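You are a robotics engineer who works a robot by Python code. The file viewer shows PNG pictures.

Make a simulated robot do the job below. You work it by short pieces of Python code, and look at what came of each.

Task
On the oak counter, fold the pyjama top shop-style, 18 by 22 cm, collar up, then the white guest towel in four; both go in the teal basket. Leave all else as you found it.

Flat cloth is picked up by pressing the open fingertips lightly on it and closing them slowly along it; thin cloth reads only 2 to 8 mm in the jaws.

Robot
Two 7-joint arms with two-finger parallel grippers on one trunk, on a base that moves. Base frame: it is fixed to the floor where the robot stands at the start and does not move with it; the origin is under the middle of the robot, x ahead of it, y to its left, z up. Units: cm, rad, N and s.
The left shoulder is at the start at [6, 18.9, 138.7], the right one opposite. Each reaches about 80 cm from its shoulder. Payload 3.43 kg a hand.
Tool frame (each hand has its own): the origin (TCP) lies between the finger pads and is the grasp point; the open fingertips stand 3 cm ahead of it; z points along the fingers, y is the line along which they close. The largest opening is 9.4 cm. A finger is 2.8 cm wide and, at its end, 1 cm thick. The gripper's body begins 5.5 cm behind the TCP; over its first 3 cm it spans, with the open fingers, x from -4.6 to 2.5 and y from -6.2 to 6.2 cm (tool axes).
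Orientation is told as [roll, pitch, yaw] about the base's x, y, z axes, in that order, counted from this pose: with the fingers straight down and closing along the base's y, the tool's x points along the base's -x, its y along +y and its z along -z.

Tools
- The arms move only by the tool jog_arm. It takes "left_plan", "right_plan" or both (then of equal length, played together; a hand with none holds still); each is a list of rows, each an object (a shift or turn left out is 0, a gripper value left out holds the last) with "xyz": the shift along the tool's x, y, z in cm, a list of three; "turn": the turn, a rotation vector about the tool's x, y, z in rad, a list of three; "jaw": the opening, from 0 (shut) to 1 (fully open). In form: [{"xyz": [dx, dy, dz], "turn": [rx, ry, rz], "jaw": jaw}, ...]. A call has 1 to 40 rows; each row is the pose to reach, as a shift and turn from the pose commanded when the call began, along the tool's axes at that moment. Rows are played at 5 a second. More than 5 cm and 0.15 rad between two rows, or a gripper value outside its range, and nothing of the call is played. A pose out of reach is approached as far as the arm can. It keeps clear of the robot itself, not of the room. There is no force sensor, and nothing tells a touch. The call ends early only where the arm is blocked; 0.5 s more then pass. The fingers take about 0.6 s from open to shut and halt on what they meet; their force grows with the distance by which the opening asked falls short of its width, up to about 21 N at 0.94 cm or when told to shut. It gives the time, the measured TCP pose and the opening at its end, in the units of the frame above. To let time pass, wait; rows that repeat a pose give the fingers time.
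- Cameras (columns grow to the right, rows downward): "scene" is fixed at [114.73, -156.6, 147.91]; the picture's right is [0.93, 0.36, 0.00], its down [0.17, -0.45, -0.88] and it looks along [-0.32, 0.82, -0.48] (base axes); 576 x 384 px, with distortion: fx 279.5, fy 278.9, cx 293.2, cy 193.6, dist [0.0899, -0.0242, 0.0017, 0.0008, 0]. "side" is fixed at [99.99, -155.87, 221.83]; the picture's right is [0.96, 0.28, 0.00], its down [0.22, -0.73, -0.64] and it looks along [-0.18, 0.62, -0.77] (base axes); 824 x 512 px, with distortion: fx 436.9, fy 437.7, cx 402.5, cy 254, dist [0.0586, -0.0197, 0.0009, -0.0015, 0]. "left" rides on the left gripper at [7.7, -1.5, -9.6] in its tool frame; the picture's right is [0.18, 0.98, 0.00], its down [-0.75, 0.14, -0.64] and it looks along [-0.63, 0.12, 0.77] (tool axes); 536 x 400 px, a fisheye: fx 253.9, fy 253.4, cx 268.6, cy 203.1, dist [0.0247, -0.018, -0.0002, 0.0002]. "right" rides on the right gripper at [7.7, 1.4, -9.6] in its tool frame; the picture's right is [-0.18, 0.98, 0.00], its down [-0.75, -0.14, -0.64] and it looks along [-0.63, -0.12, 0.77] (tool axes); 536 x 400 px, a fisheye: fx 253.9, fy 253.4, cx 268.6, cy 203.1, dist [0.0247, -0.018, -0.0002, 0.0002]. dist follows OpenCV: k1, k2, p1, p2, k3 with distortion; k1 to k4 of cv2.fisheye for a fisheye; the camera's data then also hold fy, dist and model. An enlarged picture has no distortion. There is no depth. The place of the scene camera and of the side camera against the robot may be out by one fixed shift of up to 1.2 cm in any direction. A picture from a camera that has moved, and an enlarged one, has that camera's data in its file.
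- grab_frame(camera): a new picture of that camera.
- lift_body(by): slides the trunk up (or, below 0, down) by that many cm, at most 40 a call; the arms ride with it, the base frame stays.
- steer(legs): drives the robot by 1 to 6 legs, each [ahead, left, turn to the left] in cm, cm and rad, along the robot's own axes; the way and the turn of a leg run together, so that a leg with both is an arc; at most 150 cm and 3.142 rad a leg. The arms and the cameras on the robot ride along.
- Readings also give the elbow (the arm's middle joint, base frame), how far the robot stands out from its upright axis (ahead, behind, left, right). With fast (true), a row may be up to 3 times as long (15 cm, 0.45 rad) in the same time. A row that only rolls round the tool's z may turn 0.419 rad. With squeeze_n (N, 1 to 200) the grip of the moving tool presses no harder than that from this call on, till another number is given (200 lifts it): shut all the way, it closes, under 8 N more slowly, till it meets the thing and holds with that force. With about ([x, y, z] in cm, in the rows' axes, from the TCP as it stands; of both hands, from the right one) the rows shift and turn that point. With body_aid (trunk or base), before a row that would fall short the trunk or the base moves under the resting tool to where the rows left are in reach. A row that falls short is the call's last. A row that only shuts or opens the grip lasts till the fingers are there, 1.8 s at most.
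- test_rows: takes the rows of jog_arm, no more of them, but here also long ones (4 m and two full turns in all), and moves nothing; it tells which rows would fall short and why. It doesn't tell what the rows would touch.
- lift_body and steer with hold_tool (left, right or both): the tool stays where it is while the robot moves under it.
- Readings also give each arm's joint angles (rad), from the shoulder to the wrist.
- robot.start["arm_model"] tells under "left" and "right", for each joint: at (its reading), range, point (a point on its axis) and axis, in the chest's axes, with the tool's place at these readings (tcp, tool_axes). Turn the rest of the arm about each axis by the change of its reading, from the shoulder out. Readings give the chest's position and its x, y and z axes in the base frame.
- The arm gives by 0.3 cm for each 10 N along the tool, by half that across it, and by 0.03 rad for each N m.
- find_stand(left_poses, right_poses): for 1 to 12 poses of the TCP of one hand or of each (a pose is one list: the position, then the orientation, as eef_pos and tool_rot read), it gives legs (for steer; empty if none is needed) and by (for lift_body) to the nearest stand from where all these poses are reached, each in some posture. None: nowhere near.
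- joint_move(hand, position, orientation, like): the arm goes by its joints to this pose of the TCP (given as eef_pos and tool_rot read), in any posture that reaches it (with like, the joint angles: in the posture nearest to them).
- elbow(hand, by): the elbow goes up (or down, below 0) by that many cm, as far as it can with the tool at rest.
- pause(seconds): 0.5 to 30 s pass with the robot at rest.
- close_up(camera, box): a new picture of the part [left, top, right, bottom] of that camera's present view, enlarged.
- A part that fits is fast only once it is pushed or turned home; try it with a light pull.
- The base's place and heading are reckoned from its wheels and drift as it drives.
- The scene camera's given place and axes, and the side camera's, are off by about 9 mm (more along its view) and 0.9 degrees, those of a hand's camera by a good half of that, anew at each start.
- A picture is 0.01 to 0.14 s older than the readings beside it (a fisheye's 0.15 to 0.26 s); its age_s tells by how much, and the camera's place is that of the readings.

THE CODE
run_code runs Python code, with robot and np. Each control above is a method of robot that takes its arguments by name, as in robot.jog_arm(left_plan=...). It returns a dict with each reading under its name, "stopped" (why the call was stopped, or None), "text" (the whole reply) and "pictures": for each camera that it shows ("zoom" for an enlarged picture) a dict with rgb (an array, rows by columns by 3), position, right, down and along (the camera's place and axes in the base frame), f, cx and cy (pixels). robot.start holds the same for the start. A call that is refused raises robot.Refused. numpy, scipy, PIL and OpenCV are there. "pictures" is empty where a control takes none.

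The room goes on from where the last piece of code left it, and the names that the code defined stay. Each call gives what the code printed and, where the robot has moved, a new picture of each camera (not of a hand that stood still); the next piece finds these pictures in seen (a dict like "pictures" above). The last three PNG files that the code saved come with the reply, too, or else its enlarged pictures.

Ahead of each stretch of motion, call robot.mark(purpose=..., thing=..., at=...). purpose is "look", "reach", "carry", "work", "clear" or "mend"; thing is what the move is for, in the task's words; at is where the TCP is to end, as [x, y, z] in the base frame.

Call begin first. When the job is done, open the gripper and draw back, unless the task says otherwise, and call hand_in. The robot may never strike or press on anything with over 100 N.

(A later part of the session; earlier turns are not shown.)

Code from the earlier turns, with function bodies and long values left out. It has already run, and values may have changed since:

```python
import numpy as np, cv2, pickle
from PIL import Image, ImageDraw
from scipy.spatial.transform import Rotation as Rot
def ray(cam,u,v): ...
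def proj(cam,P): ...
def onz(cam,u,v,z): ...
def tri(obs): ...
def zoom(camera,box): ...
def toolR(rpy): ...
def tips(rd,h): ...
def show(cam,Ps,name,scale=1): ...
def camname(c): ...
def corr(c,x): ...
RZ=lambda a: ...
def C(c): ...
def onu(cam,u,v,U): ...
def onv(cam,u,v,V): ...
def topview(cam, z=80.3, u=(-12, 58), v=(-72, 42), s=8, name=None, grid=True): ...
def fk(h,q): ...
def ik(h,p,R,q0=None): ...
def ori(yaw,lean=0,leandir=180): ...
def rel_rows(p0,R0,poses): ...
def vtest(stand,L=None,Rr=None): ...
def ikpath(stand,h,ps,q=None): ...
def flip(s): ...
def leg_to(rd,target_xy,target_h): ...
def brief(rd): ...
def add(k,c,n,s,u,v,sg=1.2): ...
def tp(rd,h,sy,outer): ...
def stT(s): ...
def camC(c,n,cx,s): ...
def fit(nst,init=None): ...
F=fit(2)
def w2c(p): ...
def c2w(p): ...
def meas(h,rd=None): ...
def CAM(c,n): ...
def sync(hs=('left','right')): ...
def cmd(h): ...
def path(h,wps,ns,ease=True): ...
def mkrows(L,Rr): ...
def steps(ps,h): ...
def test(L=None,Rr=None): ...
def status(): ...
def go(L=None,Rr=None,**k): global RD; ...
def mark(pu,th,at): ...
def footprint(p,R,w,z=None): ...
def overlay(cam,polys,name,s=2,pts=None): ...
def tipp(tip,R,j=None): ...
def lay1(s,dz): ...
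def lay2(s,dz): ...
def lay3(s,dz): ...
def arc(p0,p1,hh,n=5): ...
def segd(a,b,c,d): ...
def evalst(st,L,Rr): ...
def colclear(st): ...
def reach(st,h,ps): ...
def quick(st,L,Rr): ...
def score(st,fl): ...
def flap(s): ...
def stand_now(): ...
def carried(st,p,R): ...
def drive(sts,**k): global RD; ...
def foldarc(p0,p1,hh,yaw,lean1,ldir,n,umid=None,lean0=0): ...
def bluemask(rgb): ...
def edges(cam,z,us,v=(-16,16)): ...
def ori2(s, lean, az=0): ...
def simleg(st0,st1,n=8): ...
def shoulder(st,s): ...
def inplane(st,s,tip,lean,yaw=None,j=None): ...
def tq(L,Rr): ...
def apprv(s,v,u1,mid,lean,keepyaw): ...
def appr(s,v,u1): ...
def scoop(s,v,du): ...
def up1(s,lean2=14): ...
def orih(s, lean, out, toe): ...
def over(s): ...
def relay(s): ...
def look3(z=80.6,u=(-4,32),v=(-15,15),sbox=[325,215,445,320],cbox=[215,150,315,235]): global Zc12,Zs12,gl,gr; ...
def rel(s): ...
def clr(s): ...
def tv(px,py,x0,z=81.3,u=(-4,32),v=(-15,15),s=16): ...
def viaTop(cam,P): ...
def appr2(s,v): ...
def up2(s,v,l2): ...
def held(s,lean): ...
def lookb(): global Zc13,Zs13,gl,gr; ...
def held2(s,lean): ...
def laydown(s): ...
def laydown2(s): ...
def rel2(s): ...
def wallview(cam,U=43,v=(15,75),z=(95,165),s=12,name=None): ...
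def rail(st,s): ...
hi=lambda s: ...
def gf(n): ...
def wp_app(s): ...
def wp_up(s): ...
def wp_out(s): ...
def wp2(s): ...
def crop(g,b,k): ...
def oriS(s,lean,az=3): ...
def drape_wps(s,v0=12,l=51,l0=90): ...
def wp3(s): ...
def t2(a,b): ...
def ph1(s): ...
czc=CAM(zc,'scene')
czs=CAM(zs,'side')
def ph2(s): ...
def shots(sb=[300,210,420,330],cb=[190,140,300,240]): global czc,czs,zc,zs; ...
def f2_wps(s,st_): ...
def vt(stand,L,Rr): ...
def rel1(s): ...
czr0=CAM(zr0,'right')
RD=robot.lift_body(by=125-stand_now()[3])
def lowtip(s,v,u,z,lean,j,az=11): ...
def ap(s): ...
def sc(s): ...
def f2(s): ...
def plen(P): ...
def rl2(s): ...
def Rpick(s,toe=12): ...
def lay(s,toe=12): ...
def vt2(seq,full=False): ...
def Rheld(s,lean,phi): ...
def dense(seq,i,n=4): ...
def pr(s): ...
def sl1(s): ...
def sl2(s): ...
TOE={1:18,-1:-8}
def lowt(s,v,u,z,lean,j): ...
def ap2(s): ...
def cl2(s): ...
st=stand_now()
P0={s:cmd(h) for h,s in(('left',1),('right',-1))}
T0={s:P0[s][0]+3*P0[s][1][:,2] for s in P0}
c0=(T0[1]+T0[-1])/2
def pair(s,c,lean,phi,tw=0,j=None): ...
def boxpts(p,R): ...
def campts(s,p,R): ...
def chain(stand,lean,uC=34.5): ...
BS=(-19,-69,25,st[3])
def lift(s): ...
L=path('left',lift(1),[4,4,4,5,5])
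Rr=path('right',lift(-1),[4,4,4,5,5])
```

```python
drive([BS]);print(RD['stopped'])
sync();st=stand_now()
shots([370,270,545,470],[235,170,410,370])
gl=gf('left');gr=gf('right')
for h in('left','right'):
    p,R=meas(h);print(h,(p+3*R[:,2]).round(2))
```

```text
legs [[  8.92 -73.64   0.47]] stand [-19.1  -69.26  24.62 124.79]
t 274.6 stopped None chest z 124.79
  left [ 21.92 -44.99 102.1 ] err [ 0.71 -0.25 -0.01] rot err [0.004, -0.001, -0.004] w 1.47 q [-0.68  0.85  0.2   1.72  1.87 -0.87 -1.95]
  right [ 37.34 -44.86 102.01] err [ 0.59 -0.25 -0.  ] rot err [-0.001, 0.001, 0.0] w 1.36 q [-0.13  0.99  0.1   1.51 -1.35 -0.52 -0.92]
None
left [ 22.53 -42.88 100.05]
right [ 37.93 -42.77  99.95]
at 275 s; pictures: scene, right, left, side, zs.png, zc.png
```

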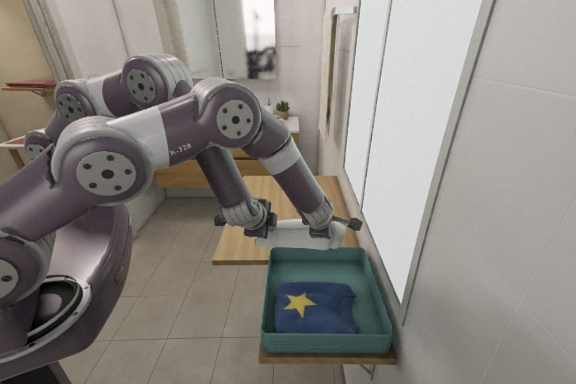

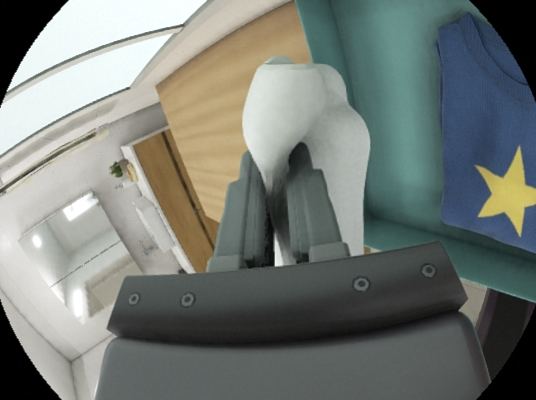

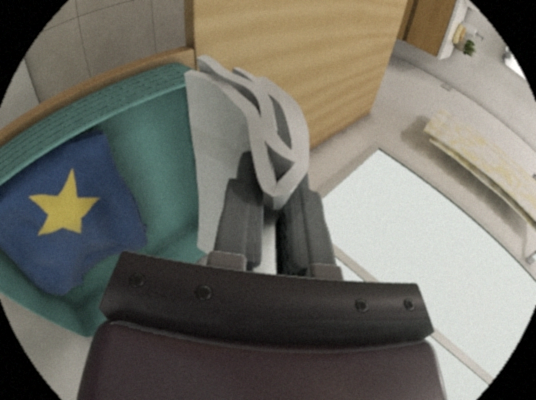

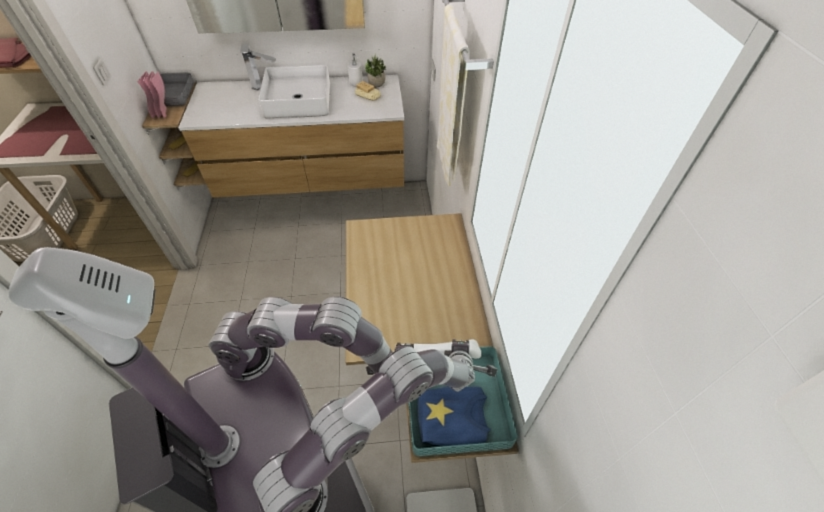

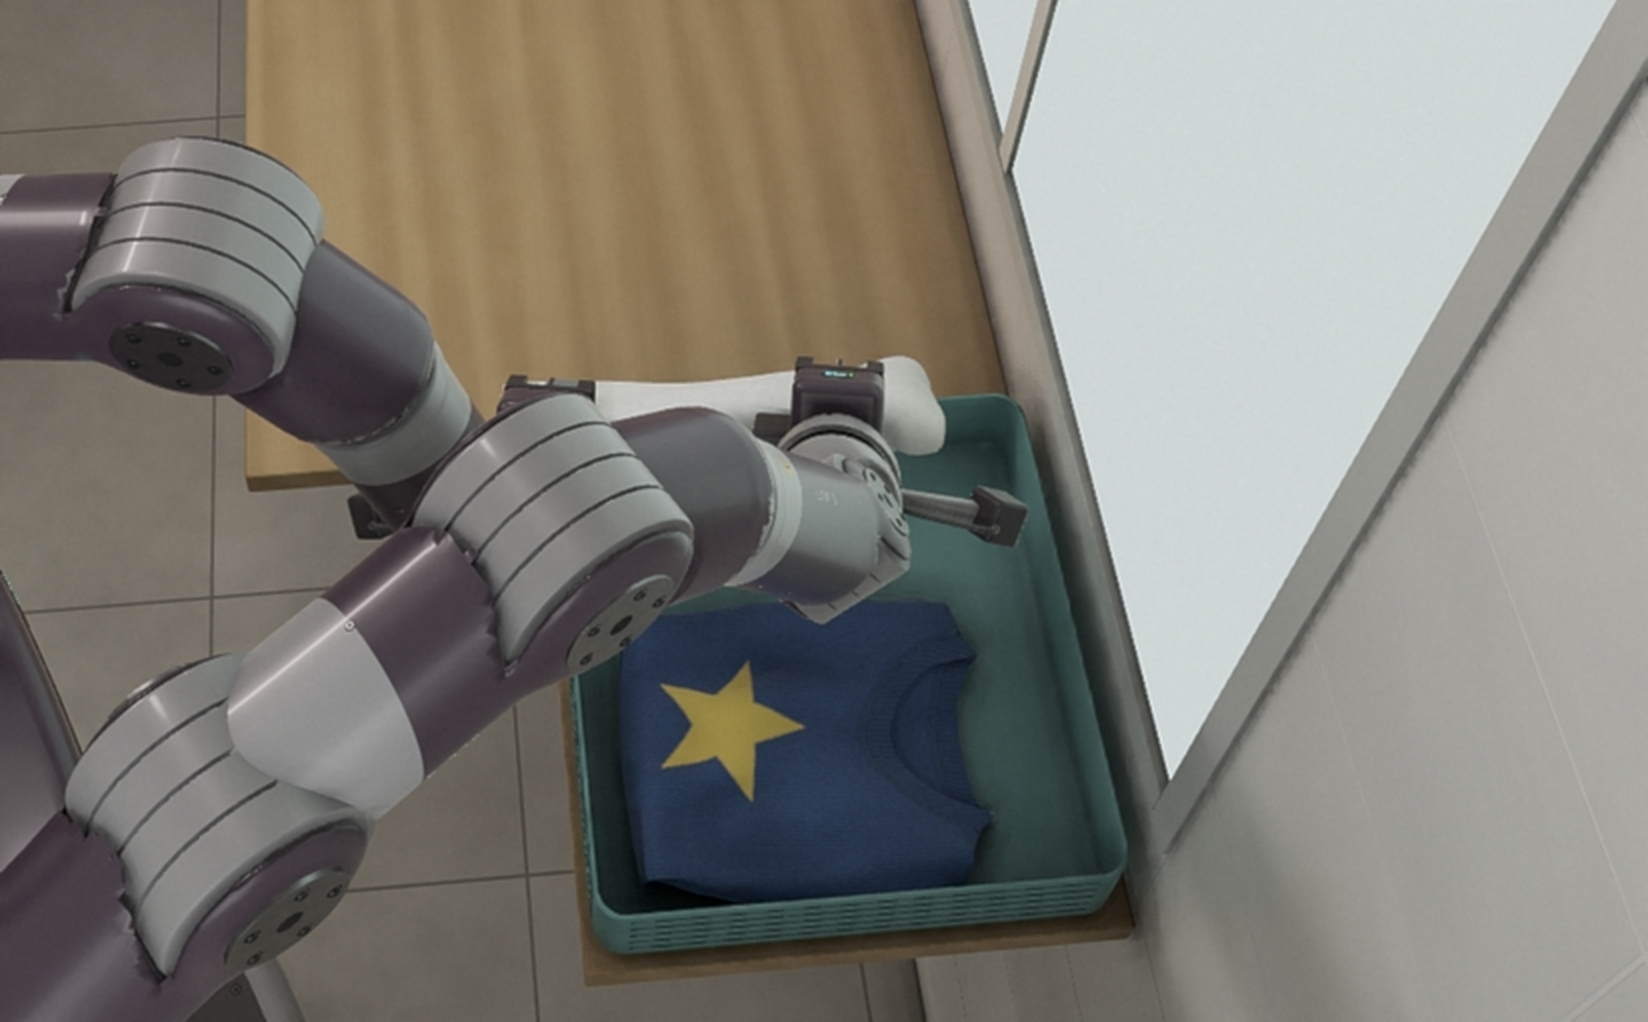

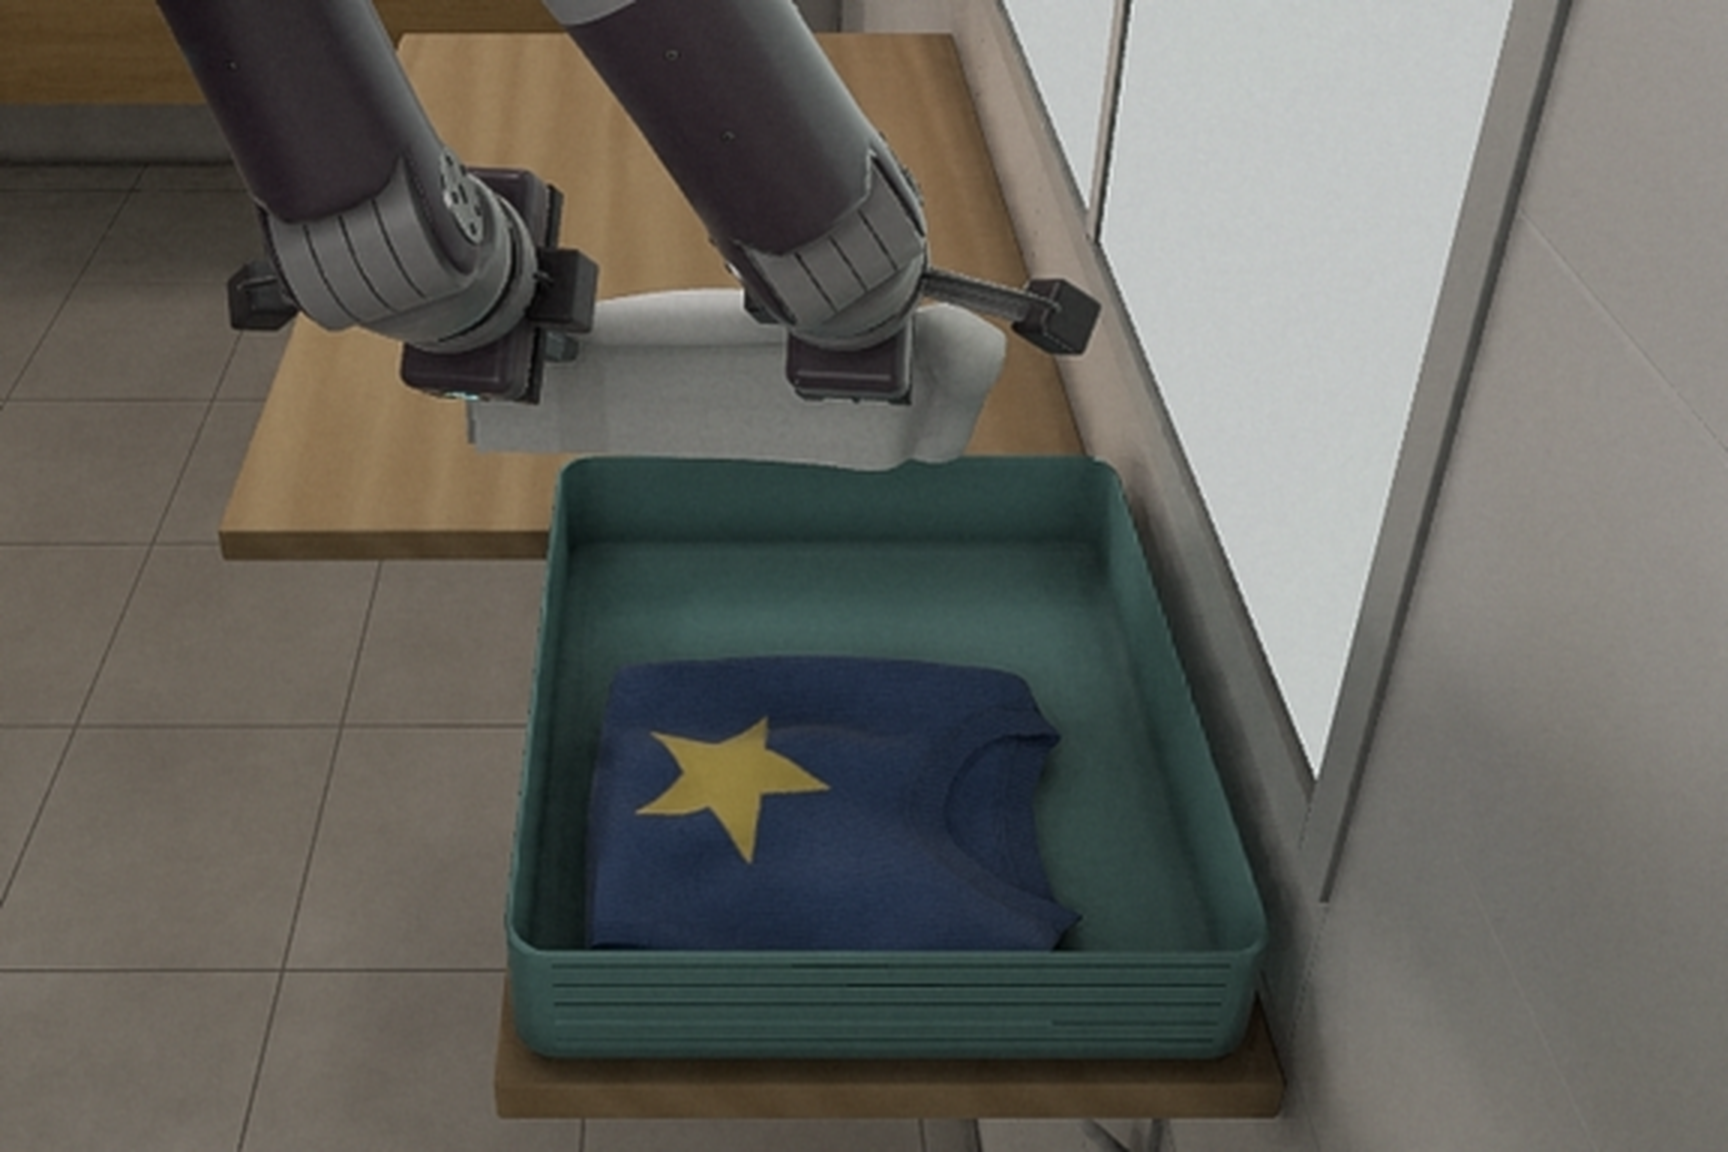

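```python
S=[t2(a,b) for a,b in zip([(749,660),(804,726),(753,802),(661,768),(661,683)],[(767,715),(831,787),(752,864),(636,813),(650,732)])]
for s_ in S: print(s_)
S=np.array([s_[0] for s_ in S])
zl=zoom('left',[5,110,165,300]);zr=zoom('right',[400,90,535,260])
czl=CAM(zl,'left');czr=CAM(zr,'right')
def draw(z,cam):
    im=np.ascontiguousarray(z['rgb']).copy()
    for p in proj(cam,S): cv2.circle(im,(int(round(p[0])),int(round(p[1]))),3,(255,0,0),1)
    return im
Image.fromarray(np.hstack([draw(zl,czl),draw(zr,czr)])).resize((2144,1072),Image.LANCZOS).save('z2.png')
print(zl['rgb'].shape,zr['rgb'].shape,proj(czl,S)*2,proj(czr,S)*2)
print('cam R',t2((1000,515),(1057,316)),CAM(gr,'right')['position'])
```

```text
(array([ 31.65, -51.49,  82.67]), [0.03, 0.03])
(array([ 34.45, -55.93,  82.75]), [0.01, 0.01])
(array([ 30.62, -60.3 ,  82.98]), [0.02, 0.02])
(array([ 25.34, -58.  ,  83.52]), [0.01, 0.01])
(array([ 25.93, -52.48,  82.64]), [0.09, 0.09])
(536, 536, 3) (536, 536, 3) [[815.51 446.75]
 [709.87 569.43]
 [423.53 578.49]
 [351.67 397.42]
 [664.51 309.1 ]] [[605.64 833.29]
 [802.5  767.96]
 [998.88 887.89]
 [797.17 999.62]
 [609.59 940.73]]
cam R (array([ 42.71, -55.35, 109.13]), [0.13, 0.13]) [ 42.86 -53.88 108.59]
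at 275 s; pictures: none, as the robot has not moved
```

View /workdir/runs/start0/z2.png

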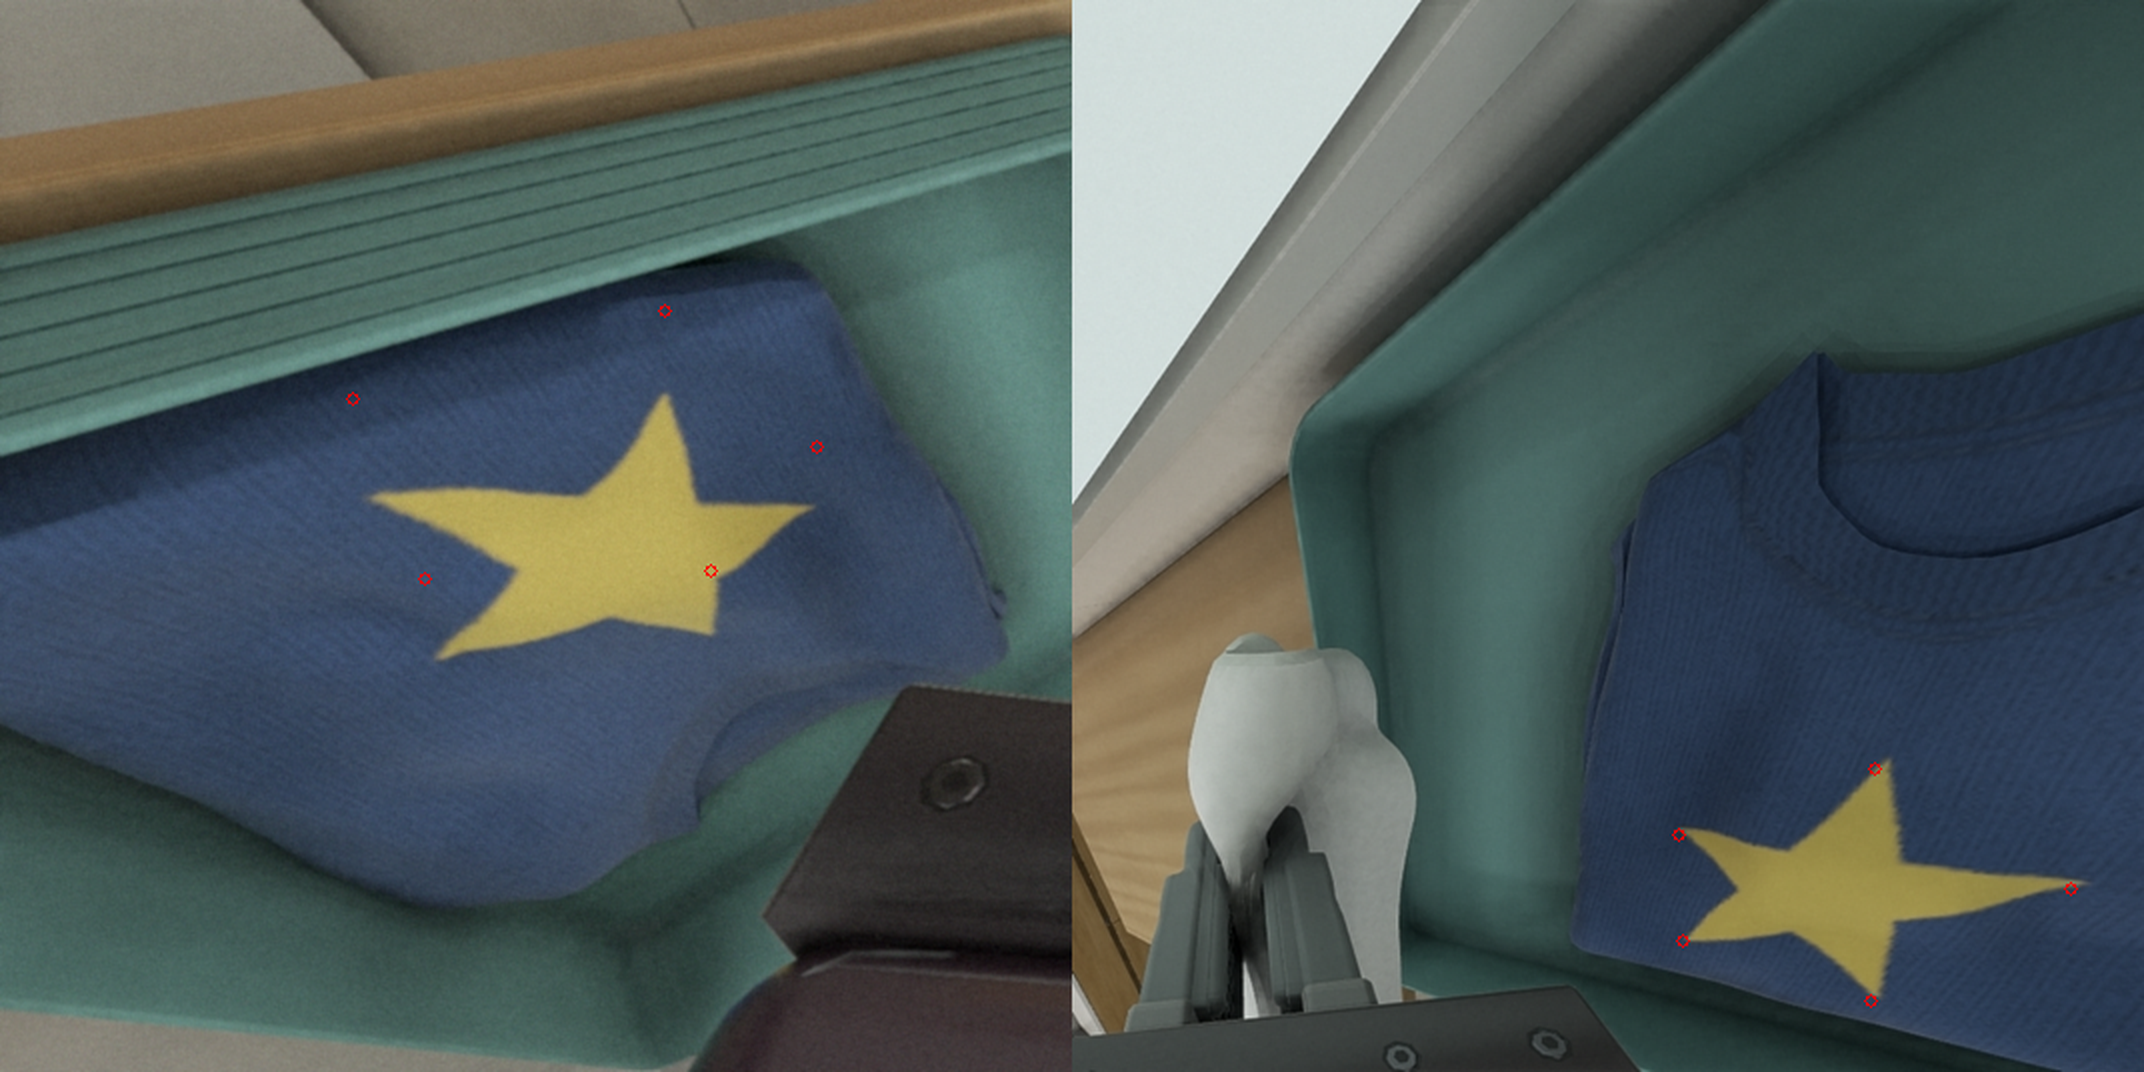

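```python
cl=CAM(gl,'left');cr=CAM(gr,'right')
print('raw left proj',proj(cl,S).round(1))
obsL=[(815,508),(714,634),(435,660),(365,497),(666,393)]
obsR=[(1679-1072,828),(1891-1072,759),(2090-1072,884),(1880-1072,1001),(1686-1072,941)]
for P,a,b in zip(S,obsL,obsR): print((onz(czl,a[0]/2,a[1]/2,P[2])-P).round(2),(onz(czr,b[0]/2,b[1]/2,P[2])-P).round(2))
print('left cam told',cl['position'],'raw',w2c(gl['position']),'tri',t2((368,515),(262,297)))
print(F['cx']['left'],F['cx']['right'])
# overlay of told body boxes on the fixed cameras
def overlay(z,cam,k):
    im=cv2.resize(np.ascontiguousarray(z['rgb']),None,fx=k,fy=k,interpolation=cv2.INTER_CUBIC)
    for h in('left','right'):
        p,R=meas(h);B=proj(cam,boxpts(p,R))*k
        for i in range(8):
            for j in(1,2,4):
                if i^j>i: cv2.line(im,tuple(int(x) for x in B[i]),tuple(int(x) for x in B[i^j]),(255,0,0),1)
        c=proj(cam,p+R@[7.7,-1.5 if h=='left' else 1.4,-9.6])[0]*k;cv2.circle(im,(int(c[0]),int(c[1])),4,(0,255,0),1)
    return im
zc3=zoom('scene',[210,185,370,265]);Image.fromarray(overlay(zc3,CAM(zc3,'scene'),3)).save('o.png')
```

```text
raw left proj [[101.  180.9]
 [ 79.6 215.7]
 [ 35.4 216.2]
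 [ 27.4 174. ]
 [ 74.1 146.2]]
[ 2.32 -1.07  0.  ] [ 0.26 -0.01  0.  ]
[ 2.7  -1.28  0.  ] [ 0.29 -0.25  0.  ]
[ 2.55 -1.47  0.  ] [ 0.18 -0.22  0.  ]
[ 2.28 -1.37  0.  ] [ 0.04 -0.24  0.  ]
[ 2.25 -1.19  0.  ] [ 0.03 -0.15  0.  ]
left cam told [ 12.28 -51.24 106.98] raw [ 12.54 -51.29 107.03] tri (array([  9.62, -51.62, 107.57]), [0.2, 0.2])
[ 0.03 -0.22 -0.16  0.01 -0.   -0.01] [-0.51  0.18  0.08 -0.   -0.01 -0.01]
at 275 s; pictures: o.png
```

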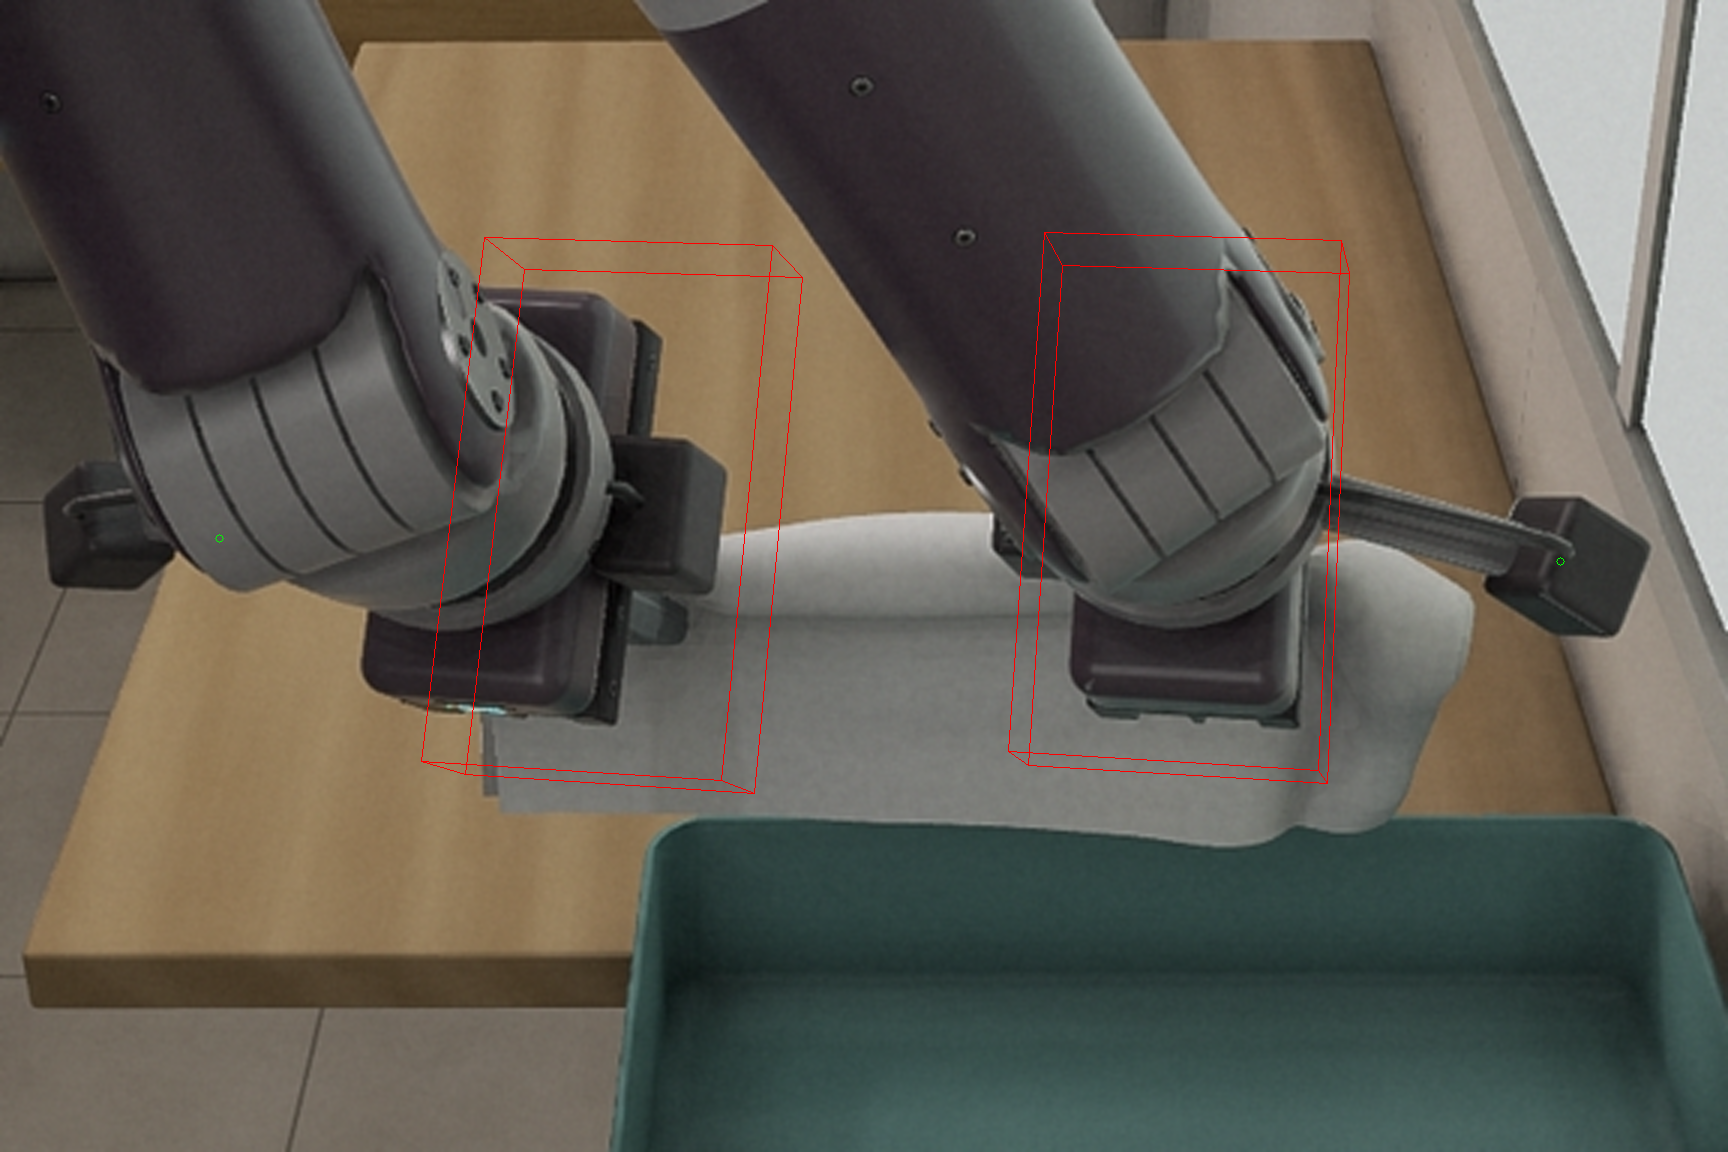

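```python
c3=CAM(zc3,'scene');print(c3['position'],czs['position'])
for nm,(x,y),vs in[('hem bottom corner',(500,812),(-43,-42,-41)),('2nd layer corner',(484,796),(-42,-41)),('crease end',(1473,620),(-45,-44,-43)),('bottom R',(1230,847),(-43,-42,-41)),('bottom mid',(900,824),(-42,)),('L fingertip',(662,640),(-44,))]:
    print(nm,[onv(c3,x/3,y/3,v).round(1) for v in vs])
print('rim',[onz(c3,x/3,y/3,86.9).round(1) for x,y in[(700,818),(1620,820),(640,900),(615,1140),(1690,900),(1720,990)]])
print('floor edge',[onz(c3,x/3,y/3,80.3).round(1) for x,y in[(680,975),(1630,970)]])
print('R body top front corner',t2((797,358),(797,358))[1] if 0 else '', 'L top',)
# PnP for both hand cameras
from scipy.optimize import least_squares
a=topview(cl,z=86.9,u=(10,58),v=(-72,-28),s=14);b=topview(cr,z=86.9,u=(10,58),v=(-72,-28),s=14);c=topview(czs,z=86.9,u=(10,58),v=(-72,-28),s=14)
Image.fromarray(np.hstack([a,b,c])).save('b.png')
```

```text
[  28.31 -110.03  146.76] [  15.08 -106.74  221.4 ]
hem bottom corner [array([ 17. , -43. ,  92.2]), array([ 16.8, -42. ,  91.4]), array([ 16.6, -41. ,  90.6])]
2nd layer corner [array([ 16.4, -42. ,  92. ]), array([ 16.2, -41. ,  91.2])]
crease end [array([ 43.1, -45. , 100.1]), array([ 43.4, -44. ,  99.4]), array([ 43.6, -43. ,  98.7])]
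bottom R [array([ 37.4, -43. ,  90.9]), array([ 37.6, -42. ,  90.1]), array([ 37.7, -41. ,  89.3])]
bottom mid [array([ 28.1, -42. ,  91. ])]
L fingertip [array([ 21.8, -44. ,  98.8])]
rim [array([ 22. , -36.7,  86.9]), array([ 50.1, -37. ,  86.9]), array([ 20.5, -40.5,  86.9]), array([ 20.5, -50.1,  86.9]), array([ 51.4, -40.6,  86.9]), array([ 51.4, -44.4,  86.9])]
floor edge [array([ 21.1, -36.4,  80.3]), array([ 51.3, -36.3,  80.3])]
R body top front corner  L top
at 275 s; pictures: b.png
```

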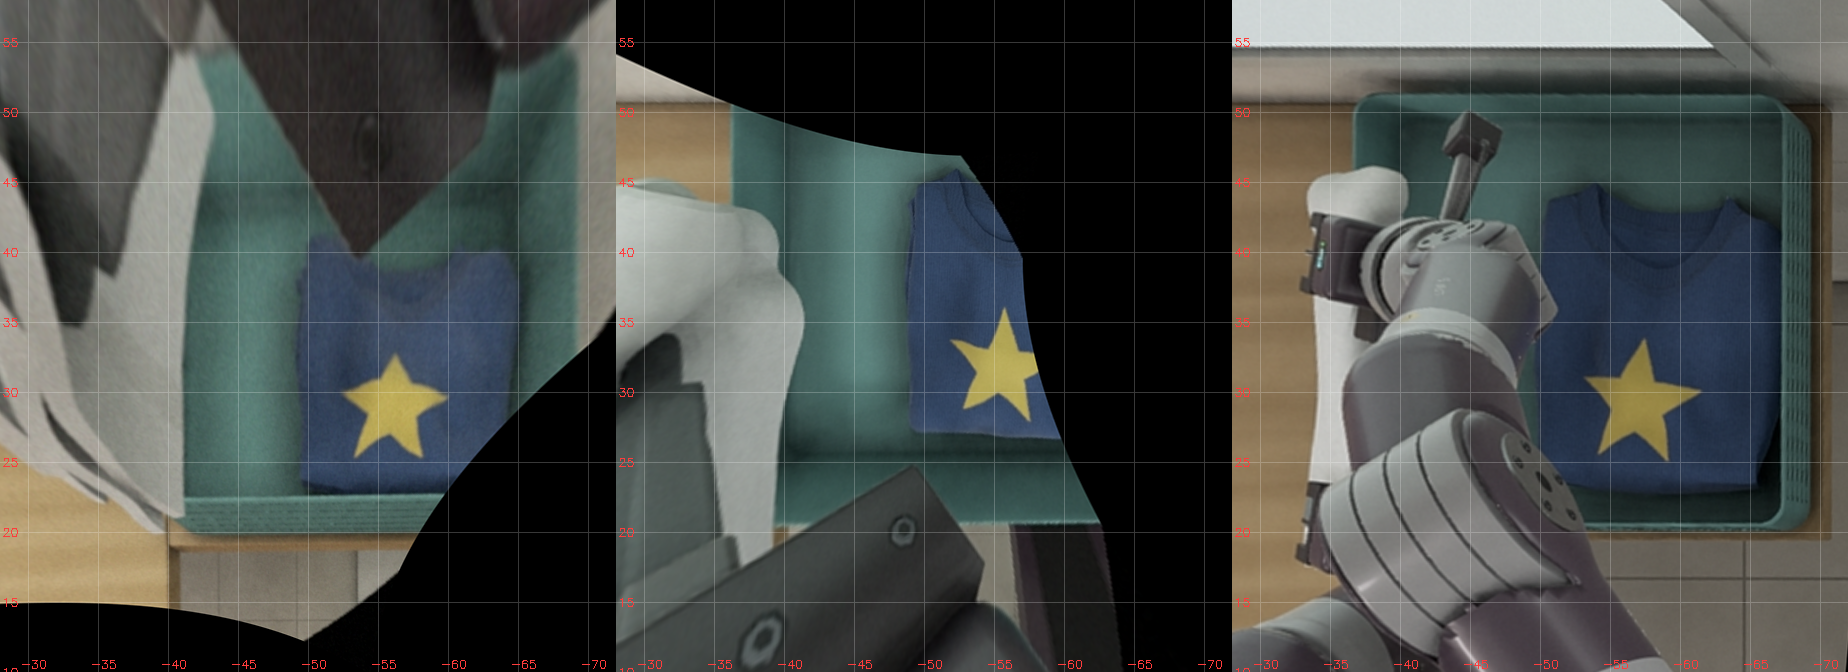

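```python
zl=zoom('left',[170,35,340,225]);czl=CAM(zl,'left')
Image.fromarray(zl['rgb']).resize((1072,1072),Image.LANCZOS).save('zl.png')
p,R=meas('left');tipL=p+3*R[:,2];print(tipL)
for nm,(x,y),du in[('layer1 end',(187,71),-4.4),('layer2 end',(200,58),-5.0),('layer3',(214,61),-3.8),('layer4',(236,69),-3.6),('top bulge',(300,115),-3.6),('spine',(277,209),-3.9)]:
    print(nm,(onu(cl,x,y,tipL[0]+du)-tipL).round(1))
print('R cam extreme',onv(c3,1650/3,545/3,-55).round(1),'L body near side',onv(c3,363/3,660/3,-55.5).round(1))
print('top left edge', [onz(czs,x/2,y/2,82.3).round(1) for x,y in[(700,610),(760,603),(880,602),(945,604)]],[onz(czc,x/3,y/3,82.3).round(1) for x,y in[(625,666),(720,660),(830,656),(950,665),(1020,674)]])
print('top left edge by R cam',[onz(cr,x,y,81.8).round(1) for x,y in[(442,218),(443,160),(441,100),(438,50)]])
print('window frame',t2((1166,855),(1322,900)),t2((1170,782),(1318,781)))
```

```text
[ 22.53 -42.88 100.05]
layer1 end [-4.4 -1.4 -6.4]
layer2 end [-5.  -0.5 -6.4]
layer3 [-3.8  1.7 -8.2]
layer4 [-3.6  2.3 -6.3]
top bulge [-3.6  1.1  0.4]
spine [-3.9 -4.3  4. ]
R cam extreme [ 44.5 -55.  109.3] L body near side [ 16.3 -55.5 106.7]
top left edge [array([ 29.1, -47.8,  82.3]), array([ 32.9, -47.7,  82.3]), array([ 40.6, -48.3,  82.3]), array([ 44.7, -48.8,  82.3])] [array([ 24.4, -47.9,  82.3]), array([ 29.3, -47.5,  82.3]), array([ 35.1, -47.3,  82.3]), array([ 41.2, -47.9,  82.3]), array([ 44.7, -48.5,  82.3])]
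top left edge by R cam [array([ 24.1, -48.1,  81.8]), array([ 31.6, -47.7,  81.8]), array([ 38. , -47.7,  81.8]), array([ 43.1, -48.1,  81.8])]
window frame (array([ 52.44, -67.56,  90.12]), [0.01, 0.01]) (array([ 52.73, -64.65,  93.34]), [0.06, 0.06])
at 275 s; pictures: zl.png
```

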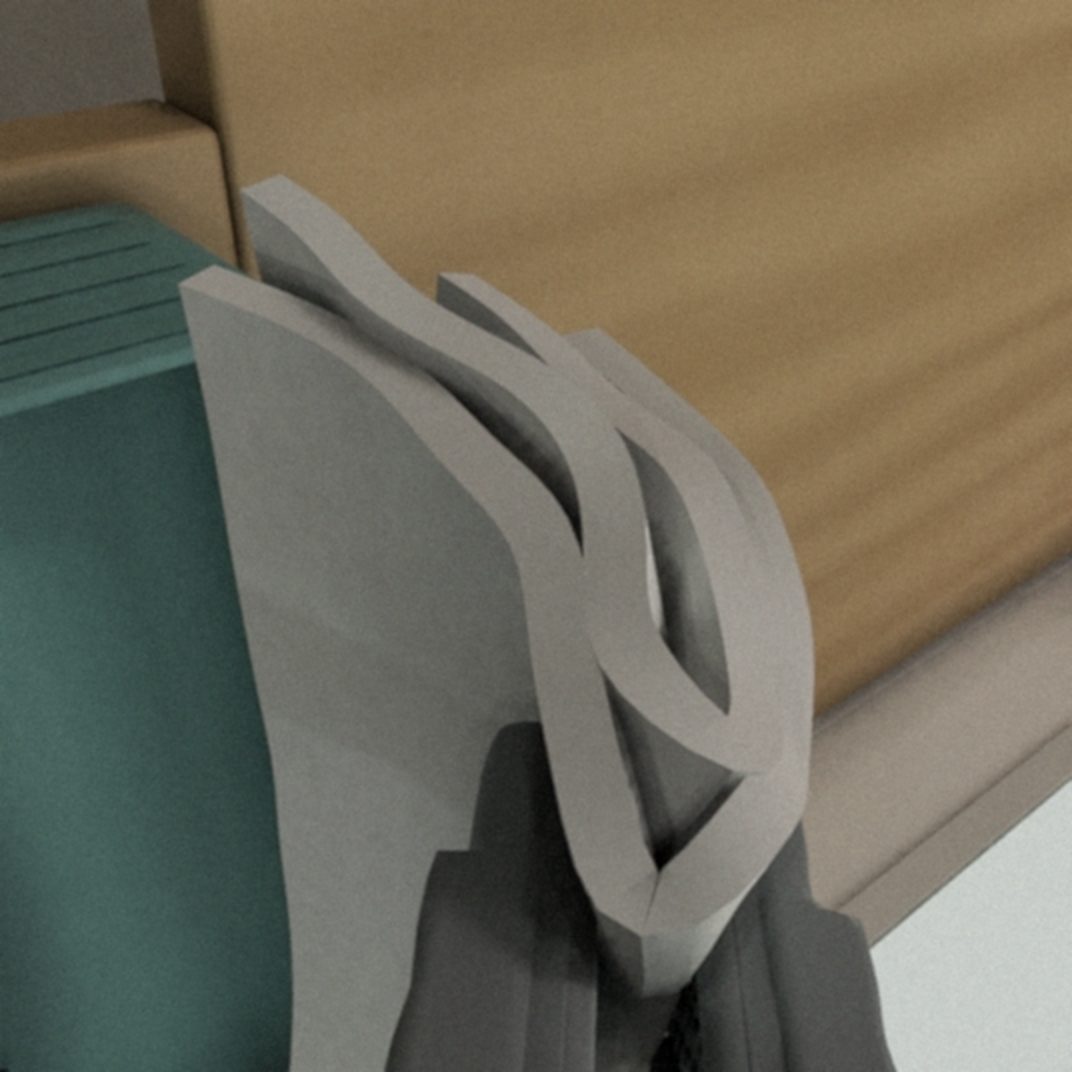

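```python
uC=36.0
def pb(s,v,z,lean,j=None,du=0): return pair(s,[uC+du,v-(0.7 if s>0 else 0),z],lean,90,1,j)
def lay1(s): return [pb(s,-37.5,99.0,45,du=-1.2),pb(s,-34.0,95.5,44),pb(s,-34.6,92.6,44),pb(s,-38.3,91.0,44),pb(s,-41.0,88.0,43),pb(s,-42.3,84.6,41)]
ns=[4,3,3,3,3,4]
L=path('left',lay1(1),ns);Rr=path('right',lay1(-1),ns)
test(L,Rr)
for a,b in list(zip(L,Rr))[::2]:
    print((a[0]+3*a[1][:,2]).round(1),(b[0]+3*b[1][:,2]).round(1),'Lbox umin,zmin',boxpts(a[0],a[1])[:,0].min().round(1),boxpts(a[0],a[1])[:,2].min().round(1),'Rcam umax',campts(-1,b[0],b[1])[:,0].max().round(1))
for h,ps in(('left',L),('right',Rr)):
    for o in ikpath(st,h,ps,np.array(RD[h+'_joint angles']))[1::4]: print(h,np.round(o[0],2),np.round(o[1],3))
```

```text
left 20 rows, max step (2.02, 0.009)
right 20 rows, max step (2.12, 0.009)
every row is in reach
[ 23.5 -42.1 100. ] [ 38.9 -41.8  99.9] Lbox umin,zmin 18.2 101.1 Rcam umax 46.2
[ 26.1 -39.6  99.4] [ 41.6 -38.8  99.3] Lbox umin,zmin 20.9 100.7 Rcam umax 48.9
[ 27.6 -36.9  98.2] [ 43.1 -35.9  98.1] Lbox umin,zmin 22.5 99.6 Rcam umax 50.4
[ 28.2 -34.8  95.6] [ 43.8 -33.9  95.4] Lbox umin,zmin 23.1 97.1 Rcam umax 51.1
[ 28.2 -35.1  93.5] [ 43.8 -34.2  93.4] Lbox umin,zmin 23.1 95.0 Rcam umax 51.1
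[ 28.2 -36.3  92.1] [ 43.8 -35.4  92. ] Lbox umin,zmin 23.1 93.6 Rcam umax 51.1
[ 28.2 -39.1  91.1] [ 43.8 -38.2  90.9] Lbox umin,zmin 23.1 92.6 Rcam umax 51.1
[ 28.2 -41.1  89.1] [ 43.8 -40.2  89. ] Lbox umin,zmin 23.1 90.7 Rcam umax 51.1
[ 28.2 -42.3  87. ] [ 43.8 -41.4  86.9] Lbox umin,zmin 23.1 88.8 Rcam umax 51.1
[ 28.2 -43.   85.1] [ 43.8 -42.1  85. ] Lbox umin,zmin 23.1 87.1 Rcam umax 51.1
left [-0.61  0.91  0.17  1.64  1.88 -0.85 -2.04] 0.0
left [-0.47  1.04  0.13  1.49  1.83 -0.79 -2.14] 0.0
left [-0.47  1.15  0.14  1.41  1.79 -0.78 -2.08] 0.0
left [-0.57  1.23  0.13  1.34  1.87 -0.81 -2.06] 0.0
left [-0.61  1.35  0.12  1.24  1.92 -0.8  -2.06] 0.0
right [-0.15  1.14 -0.    1.34 -1.58 -0.49 -0.65] 0.0
right [-0.21  1.5  -0.17  0.87 -2.08 -0.52 -0.04] 0.0
right [-0.21  1.65 -0.19  0.71 -2.13 -0.53  0.01] 0.0
right [-0.14  1.54 -0.07  0.89 -1.85 -0.5  -0.37] 0.0
right [-0.11  1.61 -0.05  0.84 -1.83 -0.5  -0.43] 0.0
at 275 s; pictures: scene, side
```

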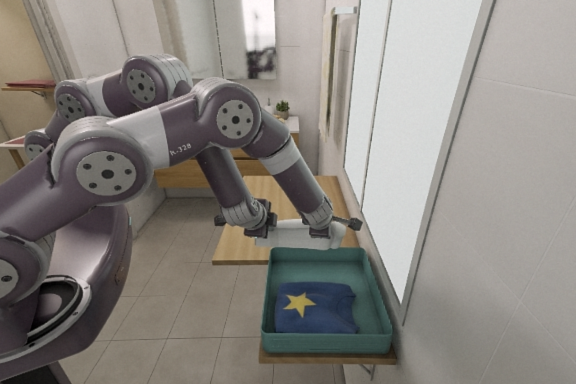

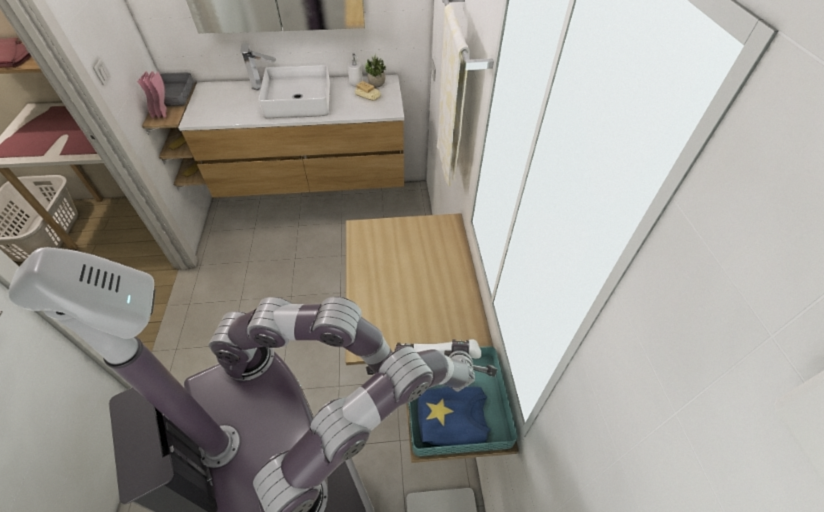

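```python
L=path('left',lay1(1)[:5],ns[:5]);Rr=path('right',lay1(-1)[:5],ns[:5])
mark('carry','white guest towel',[35.5,-47,85])
go(L,Rr)
def basketshots():
    global zl,zr,czl,czr
    zl=zoom('left',[130,20,400,290]);zr=zoom('right',[170,20,440,290])
    Image.fromarray(np.hstack([zl['rgb'],zr['rgb']])).resize((1608,804),Image.LANCZOS).save('z2.png')
    czl=CAM(zl,'left');czr=CAM(zr,'right')
    shots([385,320,535,460],[235,215,405,345])
basketshots()
```

```text
t 278.7 stopped None chest z 124.77
  left [ 27.85 -43.95  90.26] err [ 0.2  -0.15  0.04] rot err [0.003, -0.004, 0.0] w 1.44 q [-0.61  1.28  0.14  1.29  1.89 -0.81 -2.04]
  right [ 43.21 -42.85  90.02] err [ 0.02  0.02 -0.1 ] rot err [0.001, 0.003, -0.001] w 1.36 q [-0.12  1.52 -0.03  0.93 -1.75 -0.49 -0.5 ]
at 279 s; pictures: scene, right, left, side, z2.png, zs.png, zc.png
```

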